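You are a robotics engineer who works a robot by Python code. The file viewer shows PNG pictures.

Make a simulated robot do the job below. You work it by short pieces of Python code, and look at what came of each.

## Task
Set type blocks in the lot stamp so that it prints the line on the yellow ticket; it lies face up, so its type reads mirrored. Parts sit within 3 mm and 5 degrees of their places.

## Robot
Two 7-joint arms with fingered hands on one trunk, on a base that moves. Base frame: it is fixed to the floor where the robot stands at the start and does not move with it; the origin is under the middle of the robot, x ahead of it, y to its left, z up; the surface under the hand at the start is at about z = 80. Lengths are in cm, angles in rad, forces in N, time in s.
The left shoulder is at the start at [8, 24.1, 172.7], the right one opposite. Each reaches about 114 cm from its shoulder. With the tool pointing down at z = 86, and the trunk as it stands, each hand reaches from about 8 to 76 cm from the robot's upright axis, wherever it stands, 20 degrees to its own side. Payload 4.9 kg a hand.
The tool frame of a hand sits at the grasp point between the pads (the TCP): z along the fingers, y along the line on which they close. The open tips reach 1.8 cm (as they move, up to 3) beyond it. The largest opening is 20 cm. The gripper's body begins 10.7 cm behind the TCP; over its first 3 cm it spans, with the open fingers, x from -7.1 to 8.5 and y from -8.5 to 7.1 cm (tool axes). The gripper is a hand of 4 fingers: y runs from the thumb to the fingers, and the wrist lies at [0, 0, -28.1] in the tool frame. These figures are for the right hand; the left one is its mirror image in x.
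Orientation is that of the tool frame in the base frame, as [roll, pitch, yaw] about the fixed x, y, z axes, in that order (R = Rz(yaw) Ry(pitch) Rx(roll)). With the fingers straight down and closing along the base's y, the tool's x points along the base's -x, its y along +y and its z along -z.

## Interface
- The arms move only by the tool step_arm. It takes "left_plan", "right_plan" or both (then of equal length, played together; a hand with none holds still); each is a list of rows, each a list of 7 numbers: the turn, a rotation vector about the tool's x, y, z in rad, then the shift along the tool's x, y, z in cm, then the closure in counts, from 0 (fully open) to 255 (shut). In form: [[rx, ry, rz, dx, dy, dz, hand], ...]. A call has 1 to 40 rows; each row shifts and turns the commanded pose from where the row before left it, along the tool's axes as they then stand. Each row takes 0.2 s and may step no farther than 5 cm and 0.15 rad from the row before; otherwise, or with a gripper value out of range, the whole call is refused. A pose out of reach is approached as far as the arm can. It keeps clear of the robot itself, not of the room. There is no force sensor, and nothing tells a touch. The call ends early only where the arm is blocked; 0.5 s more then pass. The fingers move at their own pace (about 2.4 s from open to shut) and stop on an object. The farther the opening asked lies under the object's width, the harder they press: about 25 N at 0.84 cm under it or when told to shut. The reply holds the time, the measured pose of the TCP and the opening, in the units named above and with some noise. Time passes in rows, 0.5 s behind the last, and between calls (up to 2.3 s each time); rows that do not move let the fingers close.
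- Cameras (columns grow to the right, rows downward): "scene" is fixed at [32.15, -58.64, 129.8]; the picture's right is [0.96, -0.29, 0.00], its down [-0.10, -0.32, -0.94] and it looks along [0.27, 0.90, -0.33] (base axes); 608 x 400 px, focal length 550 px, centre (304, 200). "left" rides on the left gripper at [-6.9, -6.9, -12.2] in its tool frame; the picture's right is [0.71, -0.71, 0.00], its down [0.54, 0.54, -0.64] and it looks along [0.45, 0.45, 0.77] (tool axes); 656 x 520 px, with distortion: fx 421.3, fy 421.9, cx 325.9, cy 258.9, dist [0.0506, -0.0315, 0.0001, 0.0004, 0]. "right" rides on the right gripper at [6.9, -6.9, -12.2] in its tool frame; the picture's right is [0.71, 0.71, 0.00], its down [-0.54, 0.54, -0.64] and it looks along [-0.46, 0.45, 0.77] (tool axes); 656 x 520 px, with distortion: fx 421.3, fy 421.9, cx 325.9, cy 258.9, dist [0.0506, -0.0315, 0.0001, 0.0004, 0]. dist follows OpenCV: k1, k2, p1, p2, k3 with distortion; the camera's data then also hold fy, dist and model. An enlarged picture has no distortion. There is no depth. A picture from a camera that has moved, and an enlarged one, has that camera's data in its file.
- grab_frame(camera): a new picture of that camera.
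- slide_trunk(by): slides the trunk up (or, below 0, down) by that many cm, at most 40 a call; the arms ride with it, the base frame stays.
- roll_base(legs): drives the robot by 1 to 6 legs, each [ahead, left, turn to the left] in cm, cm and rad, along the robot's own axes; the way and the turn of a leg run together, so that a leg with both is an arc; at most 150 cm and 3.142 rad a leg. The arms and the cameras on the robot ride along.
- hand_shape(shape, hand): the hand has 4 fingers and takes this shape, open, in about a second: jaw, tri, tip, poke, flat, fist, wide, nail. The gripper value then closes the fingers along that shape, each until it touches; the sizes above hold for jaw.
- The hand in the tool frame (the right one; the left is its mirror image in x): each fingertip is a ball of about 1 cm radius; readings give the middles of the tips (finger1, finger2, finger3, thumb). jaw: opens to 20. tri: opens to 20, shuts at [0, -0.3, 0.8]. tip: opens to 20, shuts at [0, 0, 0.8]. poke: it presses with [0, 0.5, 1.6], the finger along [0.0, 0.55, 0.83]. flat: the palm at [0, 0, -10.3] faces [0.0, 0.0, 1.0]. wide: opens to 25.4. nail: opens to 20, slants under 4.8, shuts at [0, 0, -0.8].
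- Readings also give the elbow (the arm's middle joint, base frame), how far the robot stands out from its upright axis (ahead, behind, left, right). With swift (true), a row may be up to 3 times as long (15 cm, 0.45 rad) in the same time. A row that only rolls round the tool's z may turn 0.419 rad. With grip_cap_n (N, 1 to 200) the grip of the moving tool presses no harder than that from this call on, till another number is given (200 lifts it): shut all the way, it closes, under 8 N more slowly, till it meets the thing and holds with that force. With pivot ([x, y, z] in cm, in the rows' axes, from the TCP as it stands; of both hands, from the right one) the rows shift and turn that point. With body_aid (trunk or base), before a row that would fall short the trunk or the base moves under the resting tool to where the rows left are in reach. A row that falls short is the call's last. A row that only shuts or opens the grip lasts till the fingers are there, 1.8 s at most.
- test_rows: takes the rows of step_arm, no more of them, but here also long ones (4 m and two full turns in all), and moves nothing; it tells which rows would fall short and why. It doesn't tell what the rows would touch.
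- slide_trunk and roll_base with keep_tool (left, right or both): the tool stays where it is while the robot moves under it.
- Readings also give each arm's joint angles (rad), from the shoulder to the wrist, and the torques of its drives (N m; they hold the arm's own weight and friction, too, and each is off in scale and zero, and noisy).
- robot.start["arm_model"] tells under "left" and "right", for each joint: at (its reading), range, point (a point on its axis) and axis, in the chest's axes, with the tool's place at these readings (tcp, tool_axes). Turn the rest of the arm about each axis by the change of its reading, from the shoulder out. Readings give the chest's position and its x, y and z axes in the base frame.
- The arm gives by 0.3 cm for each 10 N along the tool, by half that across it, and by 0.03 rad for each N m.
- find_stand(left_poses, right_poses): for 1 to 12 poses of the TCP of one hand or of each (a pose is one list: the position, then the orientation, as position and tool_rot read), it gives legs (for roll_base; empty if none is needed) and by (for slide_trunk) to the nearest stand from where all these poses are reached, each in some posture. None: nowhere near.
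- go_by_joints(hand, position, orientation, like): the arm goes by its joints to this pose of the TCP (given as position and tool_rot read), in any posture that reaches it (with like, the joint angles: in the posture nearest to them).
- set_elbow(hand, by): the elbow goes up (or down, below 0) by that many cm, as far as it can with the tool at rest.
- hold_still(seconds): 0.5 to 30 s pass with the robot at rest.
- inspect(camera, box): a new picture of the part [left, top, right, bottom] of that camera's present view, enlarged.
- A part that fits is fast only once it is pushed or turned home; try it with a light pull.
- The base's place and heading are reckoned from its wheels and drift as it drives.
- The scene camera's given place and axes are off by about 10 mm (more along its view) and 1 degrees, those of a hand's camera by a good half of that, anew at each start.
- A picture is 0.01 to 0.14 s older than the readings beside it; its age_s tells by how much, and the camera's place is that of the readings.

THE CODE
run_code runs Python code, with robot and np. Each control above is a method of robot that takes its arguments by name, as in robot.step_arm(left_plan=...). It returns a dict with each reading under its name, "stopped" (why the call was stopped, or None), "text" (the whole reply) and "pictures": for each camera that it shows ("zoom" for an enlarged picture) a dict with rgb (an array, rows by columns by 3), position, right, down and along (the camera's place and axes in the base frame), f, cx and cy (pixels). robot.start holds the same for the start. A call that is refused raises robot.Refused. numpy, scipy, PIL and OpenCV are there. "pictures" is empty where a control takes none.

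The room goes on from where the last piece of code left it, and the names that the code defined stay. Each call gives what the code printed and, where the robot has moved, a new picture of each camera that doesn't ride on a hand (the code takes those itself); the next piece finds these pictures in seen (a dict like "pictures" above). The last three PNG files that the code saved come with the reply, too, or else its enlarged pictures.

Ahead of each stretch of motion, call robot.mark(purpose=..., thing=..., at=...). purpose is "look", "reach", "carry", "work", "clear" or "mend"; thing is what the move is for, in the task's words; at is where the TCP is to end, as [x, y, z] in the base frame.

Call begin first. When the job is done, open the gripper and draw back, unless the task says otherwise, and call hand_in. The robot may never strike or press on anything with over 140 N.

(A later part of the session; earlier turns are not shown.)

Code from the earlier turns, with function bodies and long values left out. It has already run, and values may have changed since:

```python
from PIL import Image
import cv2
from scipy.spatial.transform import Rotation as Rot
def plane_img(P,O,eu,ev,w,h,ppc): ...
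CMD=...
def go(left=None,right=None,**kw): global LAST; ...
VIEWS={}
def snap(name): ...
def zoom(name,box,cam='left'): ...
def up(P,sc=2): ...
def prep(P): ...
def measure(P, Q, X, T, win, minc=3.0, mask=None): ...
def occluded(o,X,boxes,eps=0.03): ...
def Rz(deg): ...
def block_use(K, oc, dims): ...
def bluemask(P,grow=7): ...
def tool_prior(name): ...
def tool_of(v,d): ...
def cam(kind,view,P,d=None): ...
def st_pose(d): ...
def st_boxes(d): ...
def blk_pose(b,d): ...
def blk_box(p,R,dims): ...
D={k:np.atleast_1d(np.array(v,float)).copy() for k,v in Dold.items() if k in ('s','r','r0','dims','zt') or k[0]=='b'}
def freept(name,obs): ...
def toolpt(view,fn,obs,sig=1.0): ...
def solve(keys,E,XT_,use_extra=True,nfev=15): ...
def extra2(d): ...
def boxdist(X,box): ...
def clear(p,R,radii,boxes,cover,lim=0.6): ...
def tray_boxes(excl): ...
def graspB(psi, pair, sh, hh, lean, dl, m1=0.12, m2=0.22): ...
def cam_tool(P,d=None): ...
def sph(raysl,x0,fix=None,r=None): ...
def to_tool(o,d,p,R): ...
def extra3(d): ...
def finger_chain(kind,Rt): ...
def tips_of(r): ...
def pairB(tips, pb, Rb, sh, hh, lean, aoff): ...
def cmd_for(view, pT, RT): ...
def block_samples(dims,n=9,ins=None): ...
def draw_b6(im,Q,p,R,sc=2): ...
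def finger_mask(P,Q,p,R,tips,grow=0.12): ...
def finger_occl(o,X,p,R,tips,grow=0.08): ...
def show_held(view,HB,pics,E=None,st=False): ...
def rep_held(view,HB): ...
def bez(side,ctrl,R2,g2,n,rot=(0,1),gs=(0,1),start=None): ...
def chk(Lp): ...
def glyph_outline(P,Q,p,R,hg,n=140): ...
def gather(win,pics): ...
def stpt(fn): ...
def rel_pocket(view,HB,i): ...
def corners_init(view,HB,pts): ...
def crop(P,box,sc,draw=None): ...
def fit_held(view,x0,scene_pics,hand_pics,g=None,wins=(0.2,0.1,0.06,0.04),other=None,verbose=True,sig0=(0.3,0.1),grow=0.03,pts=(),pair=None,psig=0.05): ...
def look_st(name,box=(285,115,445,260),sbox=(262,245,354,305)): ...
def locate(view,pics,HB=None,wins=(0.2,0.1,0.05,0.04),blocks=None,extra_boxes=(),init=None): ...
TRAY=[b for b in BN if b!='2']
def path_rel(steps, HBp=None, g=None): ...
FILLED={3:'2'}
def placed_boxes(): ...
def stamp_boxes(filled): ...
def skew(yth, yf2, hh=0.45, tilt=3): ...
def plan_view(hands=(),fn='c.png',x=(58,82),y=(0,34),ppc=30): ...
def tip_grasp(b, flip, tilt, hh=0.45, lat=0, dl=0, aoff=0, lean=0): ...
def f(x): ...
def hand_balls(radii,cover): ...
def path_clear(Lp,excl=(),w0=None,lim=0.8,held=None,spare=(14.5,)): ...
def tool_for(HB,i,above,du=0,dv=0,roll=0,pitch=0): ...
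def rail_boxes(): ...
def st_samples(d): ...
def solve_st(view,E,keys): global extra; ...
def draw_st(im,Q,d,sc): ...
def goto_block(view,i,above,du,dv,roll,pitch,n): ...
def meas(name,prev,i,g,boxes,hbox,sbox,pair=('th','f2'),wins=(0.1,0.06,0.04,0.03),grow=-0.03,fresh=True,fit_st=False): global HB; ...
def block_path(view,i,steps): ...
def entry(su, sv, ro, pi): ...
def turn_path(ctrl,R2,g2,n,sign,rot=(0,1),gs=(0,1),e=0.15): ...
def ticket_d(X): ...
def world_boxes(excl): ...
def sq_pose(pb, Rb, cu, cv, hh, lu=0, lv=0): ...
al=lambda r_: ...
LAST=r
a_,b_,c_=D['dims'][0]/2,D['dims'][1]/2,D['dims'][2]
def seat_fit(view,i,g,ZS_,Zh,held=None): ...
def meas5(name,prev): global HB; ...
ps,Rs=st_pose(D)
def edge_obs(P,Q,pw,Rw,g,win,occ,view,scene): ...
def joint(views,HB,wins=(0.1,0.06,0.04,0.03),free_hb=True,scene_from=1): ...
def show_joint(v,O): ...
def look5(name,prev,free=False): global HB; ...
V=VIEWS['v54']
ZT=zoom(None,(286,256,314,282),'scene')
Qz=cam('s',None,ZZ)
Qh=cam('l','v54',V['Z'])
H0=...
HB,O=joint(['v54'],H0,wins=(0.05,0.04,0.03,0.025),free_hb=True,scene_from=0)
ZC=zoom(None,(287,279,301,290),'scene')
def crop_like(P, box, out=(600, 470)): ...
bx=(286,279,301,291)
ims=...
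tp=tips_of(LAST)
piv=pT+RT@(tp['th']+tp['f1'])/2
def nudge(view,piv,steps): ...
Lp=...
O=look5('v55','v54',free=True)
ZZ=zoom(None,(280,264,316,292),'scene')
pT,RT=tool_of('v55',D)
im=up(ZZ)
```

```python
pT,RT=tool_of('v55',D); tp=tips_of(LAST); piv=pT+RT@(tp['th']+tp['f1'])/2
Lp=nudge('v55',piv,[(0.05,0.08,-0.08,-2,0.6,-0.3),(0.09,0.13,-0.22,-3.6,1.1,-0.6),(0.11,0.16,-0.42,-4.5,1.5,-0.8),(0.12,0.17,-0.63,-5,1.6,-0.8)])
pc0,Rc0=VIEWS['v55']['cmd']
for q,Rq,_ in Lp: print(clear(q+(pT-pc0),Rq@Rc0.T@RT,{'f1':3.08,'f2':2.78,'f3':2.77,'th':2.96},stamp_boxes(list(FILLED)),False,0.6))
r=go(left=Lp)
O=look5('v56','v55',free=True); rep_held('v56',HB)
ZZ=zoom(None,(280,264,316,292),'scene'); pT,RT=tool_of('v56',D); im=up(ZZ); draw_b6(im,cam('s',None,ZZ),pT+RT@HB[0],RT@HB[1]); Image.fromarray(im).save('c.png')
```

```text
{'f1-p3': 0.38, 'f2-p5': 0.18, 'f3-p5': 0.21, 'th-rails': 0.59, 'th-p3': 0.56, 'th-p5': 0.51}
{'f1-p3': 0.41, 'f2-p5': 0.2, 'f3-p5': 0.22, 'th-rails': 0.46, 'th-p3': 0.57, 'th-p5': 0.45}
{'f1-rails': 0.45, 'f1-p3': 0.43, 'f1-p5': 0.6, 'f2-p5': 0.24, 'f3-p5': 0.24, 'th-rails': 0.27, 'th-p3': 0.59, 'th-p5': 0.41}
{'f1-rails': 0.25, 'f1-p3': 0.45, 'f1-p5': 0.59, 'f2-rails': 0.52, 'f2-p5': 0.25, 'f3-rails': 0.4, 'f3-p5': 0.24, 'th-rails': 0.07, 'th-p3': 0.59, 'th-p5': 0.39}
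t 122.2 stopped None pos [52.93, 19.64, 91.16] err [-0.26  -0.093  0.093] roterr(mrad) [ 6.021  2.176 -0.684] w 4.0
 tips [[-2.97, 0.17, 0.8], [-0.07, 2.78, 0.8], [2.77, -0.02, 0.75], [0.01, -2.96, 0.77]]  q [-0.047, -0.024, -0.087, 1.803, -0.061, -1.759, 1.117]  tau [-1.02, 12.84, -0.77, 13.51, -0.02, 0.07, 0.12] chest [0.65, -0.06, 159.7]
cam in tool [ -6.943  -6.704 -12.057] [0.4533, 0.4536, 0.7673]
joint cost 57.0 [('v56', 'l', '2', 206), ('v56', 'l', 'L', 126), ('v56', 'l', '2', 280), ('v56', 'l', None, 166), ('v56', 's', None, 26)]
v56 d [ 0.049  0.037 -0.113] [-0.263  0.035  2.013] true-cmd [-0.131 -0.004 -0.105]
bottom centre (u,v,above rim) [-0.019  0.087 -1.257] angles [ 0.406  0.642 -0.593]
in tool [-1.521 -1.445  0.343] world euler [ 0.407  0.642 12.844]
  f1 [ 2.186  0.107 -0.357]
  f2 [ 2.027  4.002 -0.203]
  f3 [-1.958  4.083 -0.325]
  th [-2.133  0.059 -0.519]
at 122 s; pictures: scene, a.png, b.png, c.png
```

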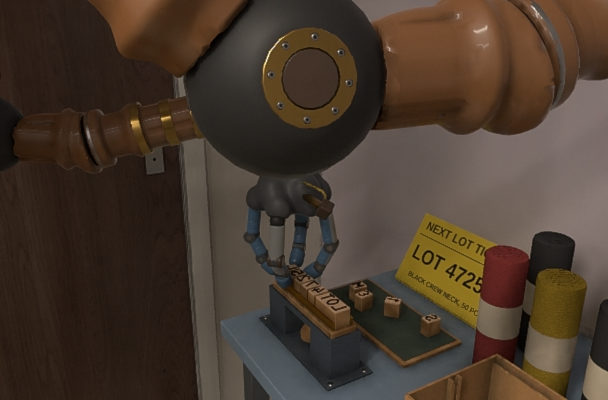

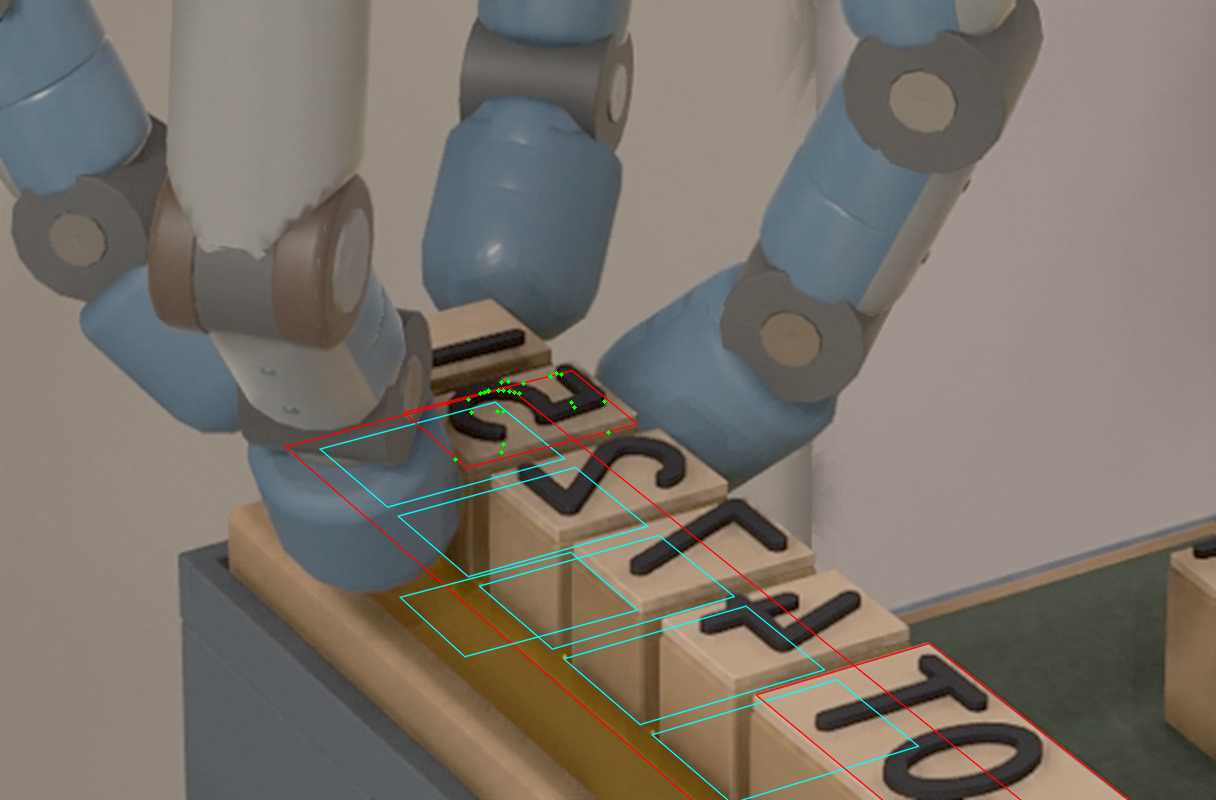

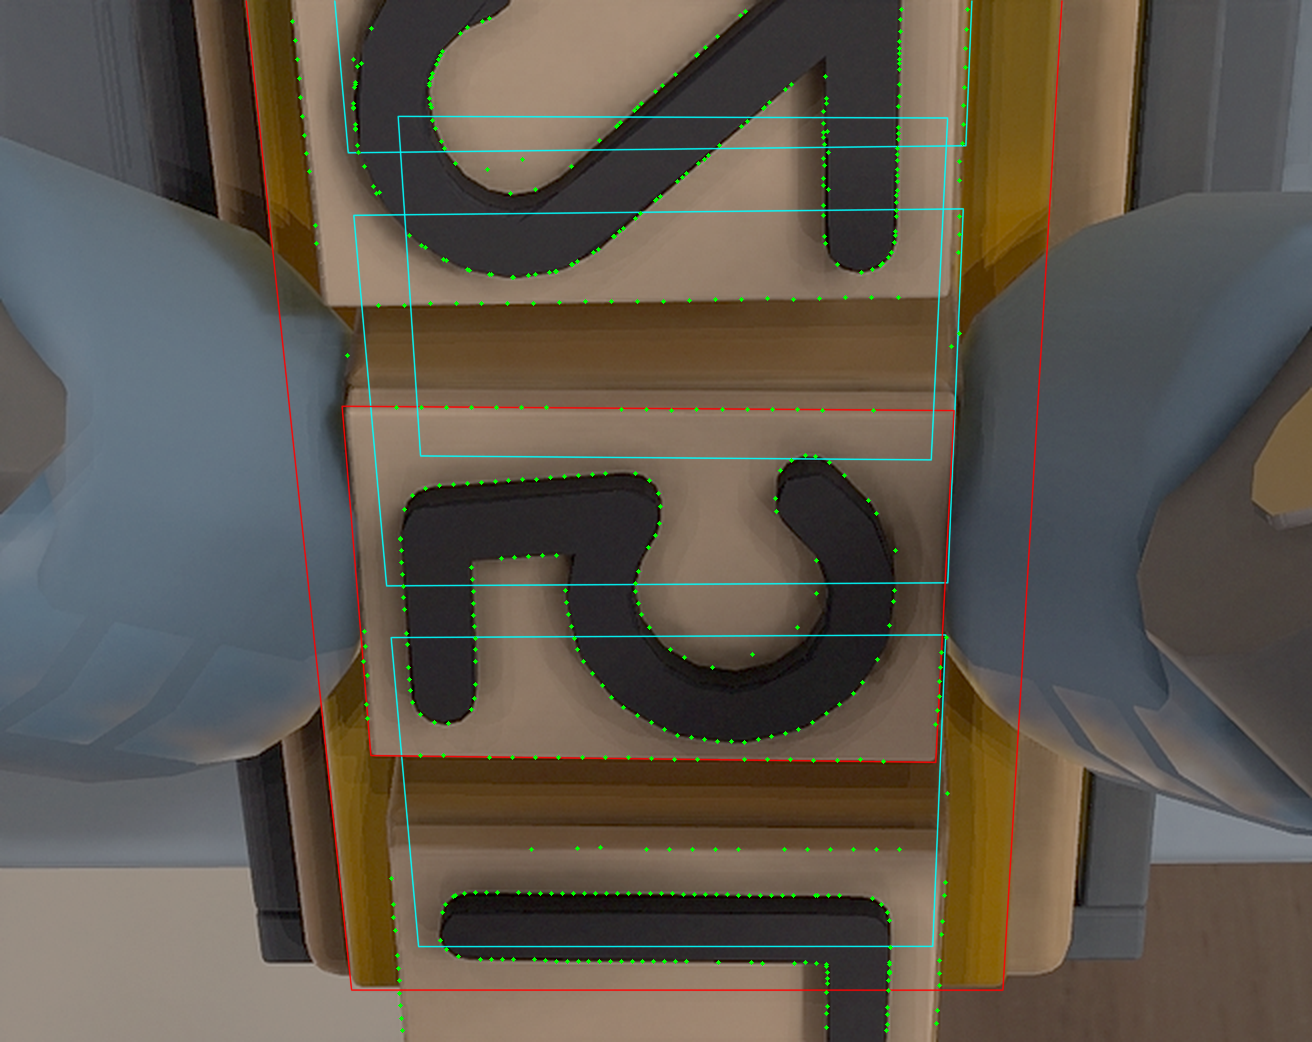

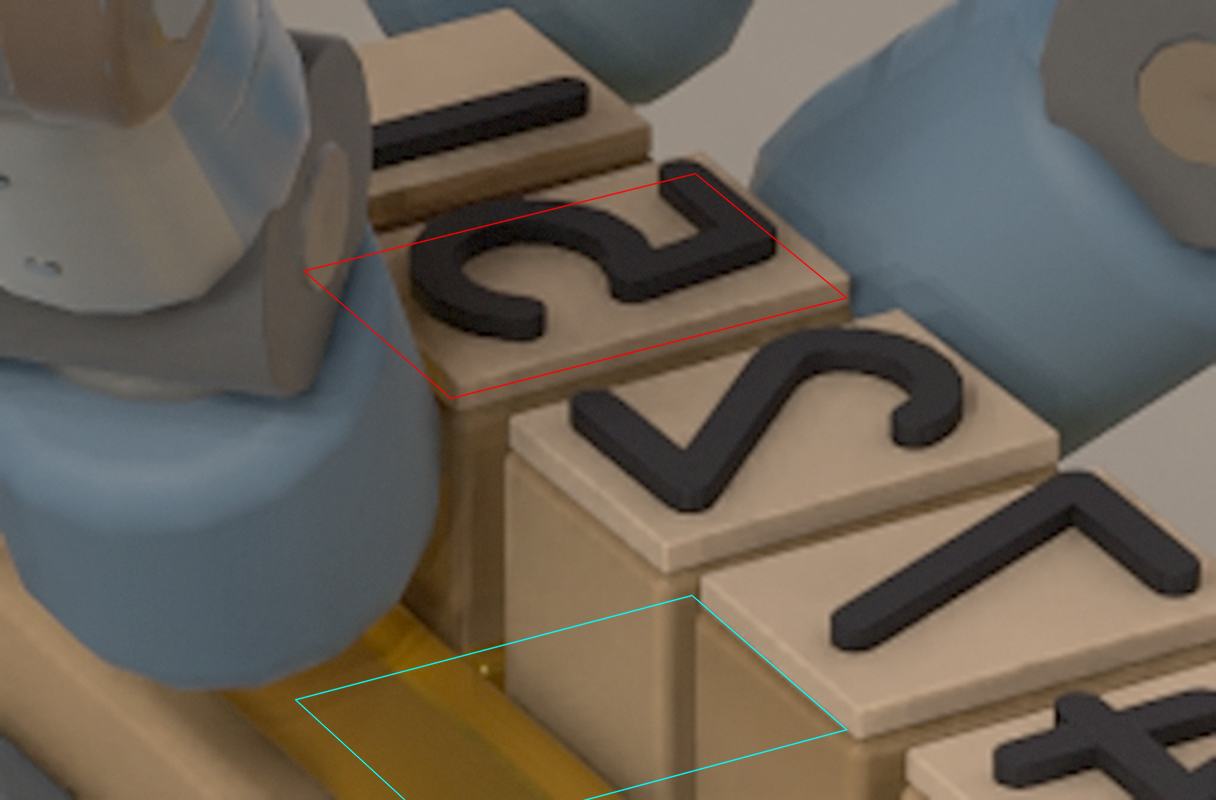

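```python
p,R,g=CMD['left']; FILLED[4]='5'
top=p+np.array([0,0,9.0])
robot.mark(purpose='clear',thing='type block 5 and the lot stamp',at=[float(x) for x in top])
Lp=[(p,R,190.),(p,R,190.)]+bez('left',[top],R,0.,10,gs=(0.45,0.55),start=(p,R,190.))
print([(round(q[0][2]-p[2],1),round(q[2])) for q in Lp])
r=go(left=Lp)
snap('v57'); D['v57']=np.zeros(6)
Image.fromarray(up(VIEWS['v57']['P'])).save('b.png')
ZS=zoom(None,(262,252,366,340),'scene'); Image.fromarray(up(ZS)).save('a.png')
```

```text
[(np.float64(0.0), 190), (np.float64(0.0), 190), (np.float64(0.5), 190), (np.float64(1.2), 190), (np.float64(2.2), 190), (np.float64(3.3), 190), (np.float64(4.5), 95), (np.float64(5.7), 0), (np.float64(6.8), 0), (np.float64(7.8), 0), (np.float64(8.5), 0), (np.float64(9.0), 0)]
t 125.9 stopped None pos [52.82, 19.67, 100.15] err [-0.37  -0.063  0.083] roterr(mrad) [ 7.153  0.248 -0.702] w 17.57
 tips [[-10.24, 0.05, 0.86], [0.01, 10.22, 0.9], [10.28, 0.03, 0.98], [0.06, -10.26, 0.86]]  q [-0.049, 0.016, -0.087, 1.983, -0.061, -1.977, 1.105]  tau [-0.74, 15.09, -0.92, 13.07, 0.0, 0.02, 0.18] chest [0.65, -0.06, 159.7]
cam in tool [ -6.955  -6.731 -12.197] [0.455, 0.4528, 0.7667]
at 126 s; pictures: scene, b.png, a.png
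```

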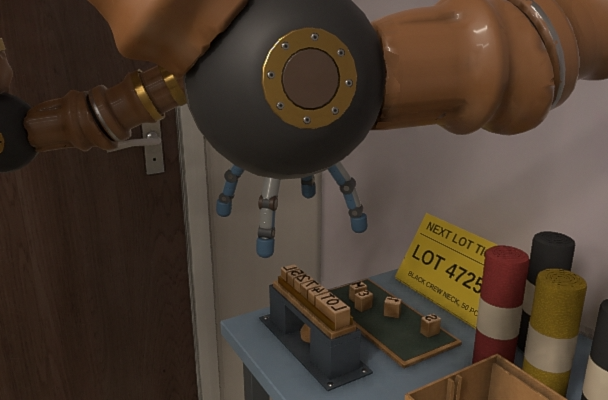

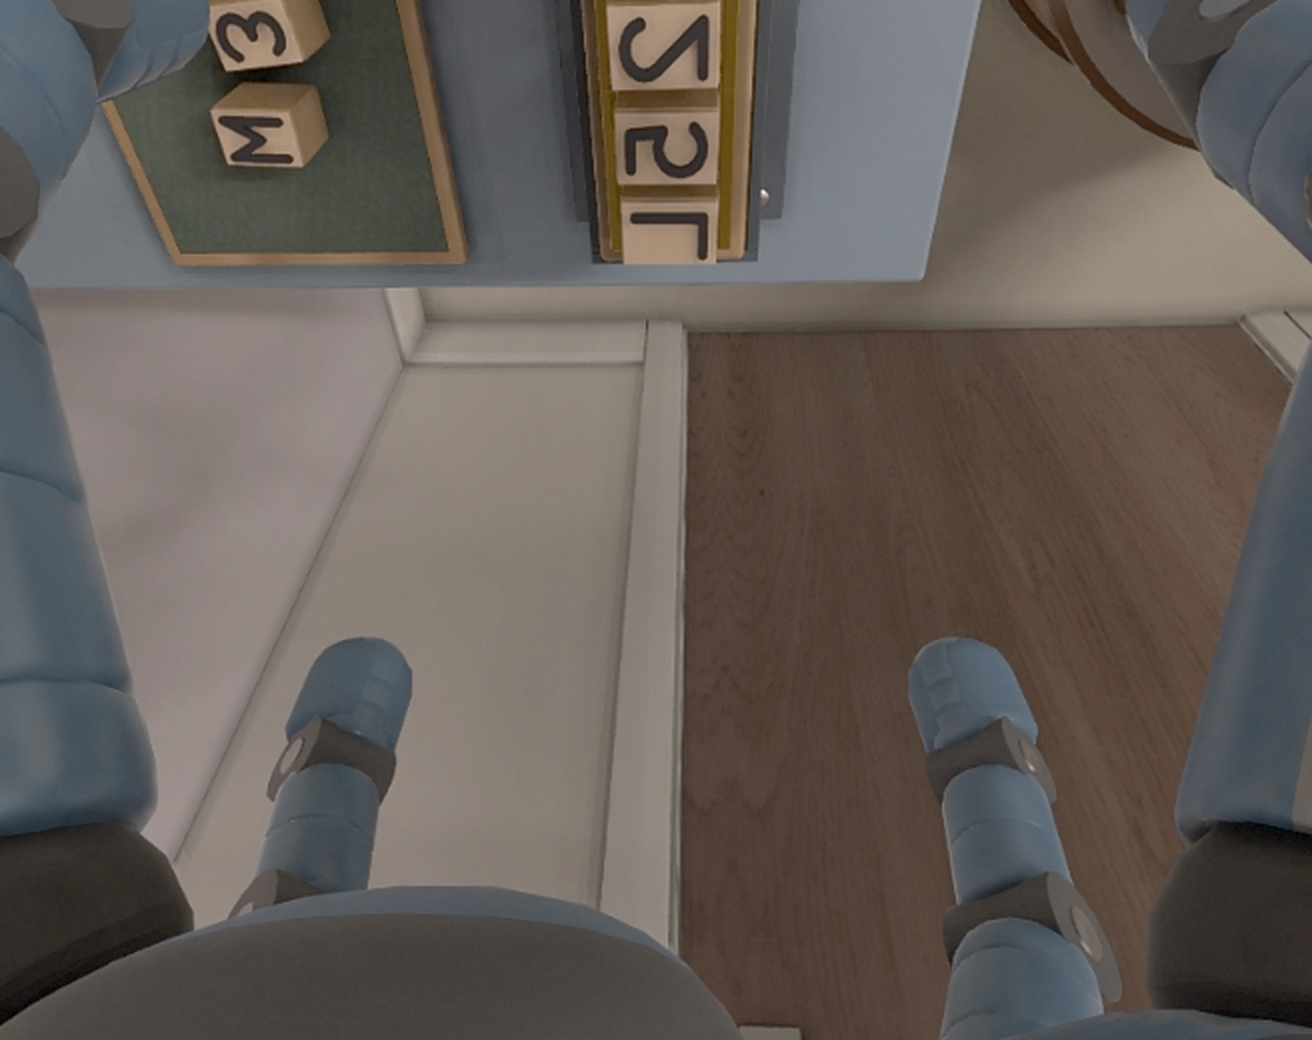

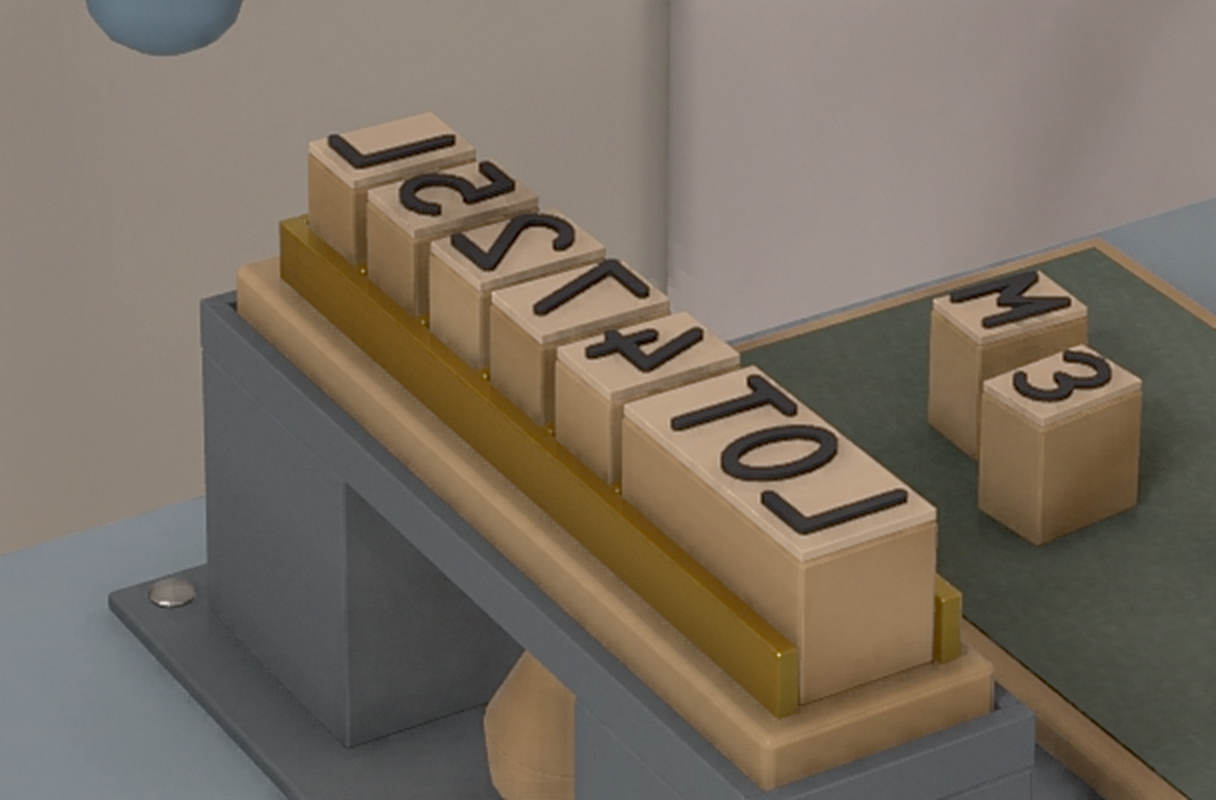

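```python
Zh=zoom('v57',(270,0,400,140)); Zb=zoom('v57',(90,0,200,95))
locate('v57',[(Zh,'s'),(Zb,'b')],None,wins=(0.25,0.12,0.06,0.04),extra_boxes=placed_boxes())
ZS2=zoom(None,(274,258,336,304),'scene')
for i,g in ((3,'2'),(4,'5'),(5,'L')): print(i,g); seat_fit('v57',i,g,ZS2,Zh)
ZS3=zoom(None,(274,258,356,320),'scene'); Q=cam('s',None,ZS3); ps,Rs=st_pose(D)
im=plane_img(Q,ps+Rs@np.array([1.9,-11.8,1.72]),Rs[:,1],-Rs[:,0],17.8,3.8,65)
ZT=zoom(None,(392,205,505,335),'scene'); tk=cv2.resize(ZT['rgb'],None,fx=1.3,fy=1.3)
out=np.full((im.shape[0]+tk.shape[0]+10,max(im.shape[1],tk.shape[1]),3),255,np.uint8); out[:im.shape[0],:im.shape[1]]=im; out[im.shape[0]+10:,:tk.shape[1]]=tk
Image.fromarray(out).save('a.png')
im=up(ZS3)
for i in FILLED: draw_b6(im,Q,ps+Rs@np.array([0,(i-3)*D['sd'][0],1.635]),Rs)
Image.fromarray(im).save('b.png')
ZB=zoom(None,(335,265,470,370),'scene'); im=up(ZB)
for b in TRAY: draw_b6(im,cam('s',None,ZB),*blk_pose(b,D))
Image.fromarray(im).save('c.png')
```

```text
locate 3.3 [('st', 49), ('bM', 54), ('b3', 33)] d [ 0.088 -0.043  0.018] [-0.387 -0.202 -0.315] true-cmd [-0.22  -0.07   0.089] [ 6.343  0.201 -0.147]
3 2
held cost 11.4 n [221, 248] sd [0.003 0.003 0.006] [0.442 0.251 0.223]
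bottom centre (u,v,above rim) [-0.043 -0.102 -1.066] angles [-0.1    0.676  0.449]
  top centre [-0.011 -0.097  1.664]
4 5
held cost 12.5 n [153, 178] sd [0.003 0.003 0.007] [0.401 0.264 0.239]
bottom centre (u,v,above rim) [-0.04  -0.045 -1.07 ] angles [ 0.166  0.693 -0.613]
  top centre [-0.007 -0.053  1.66 ]
5 L
held cost 13.5 n [163, 172] sd [0.003 0.004 0.005] [0.282 0.231 0.253]
bottom centre (u,v,above rim) [-0.071 -0.08  -1.072] angles [-0.589  0.242 -0.885]
  top centre [-0.059 -0.053  1.658]
at 126 s; pictures: a.png, b.png, c.png
```

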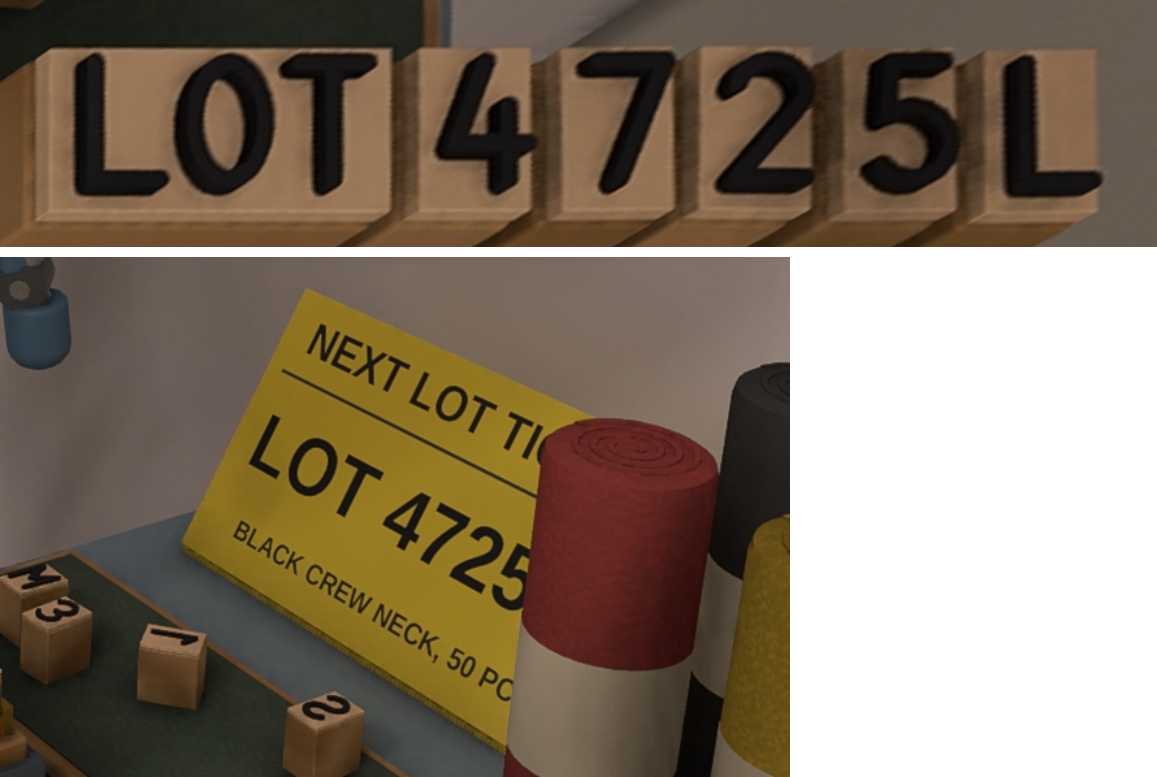

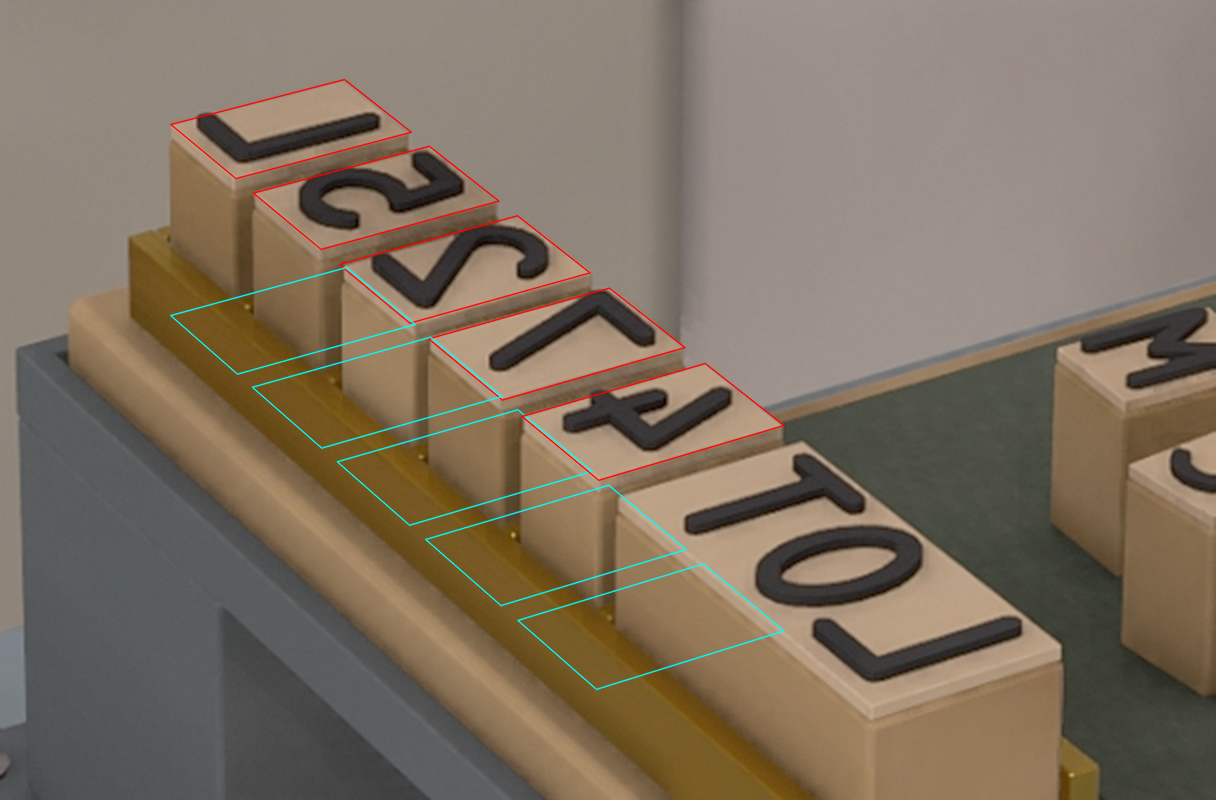

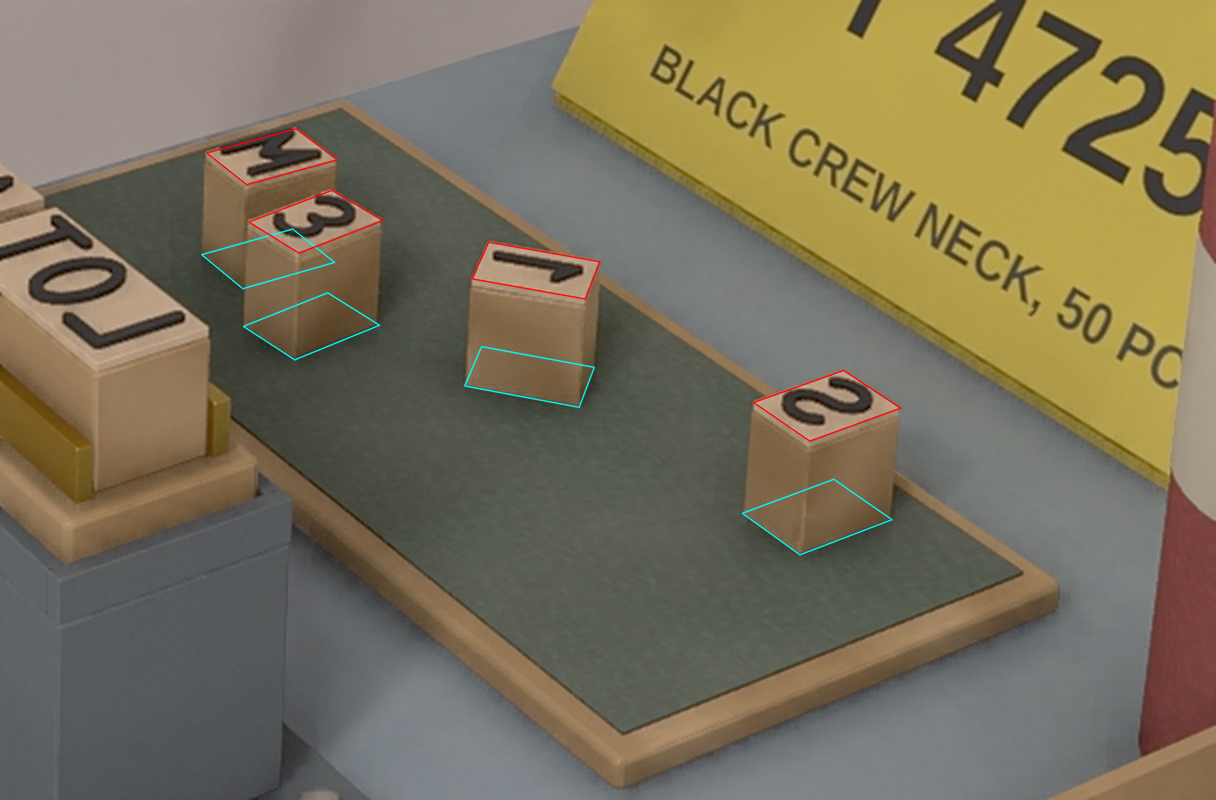

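Request:
hand_in()

```text
Handed in.
```

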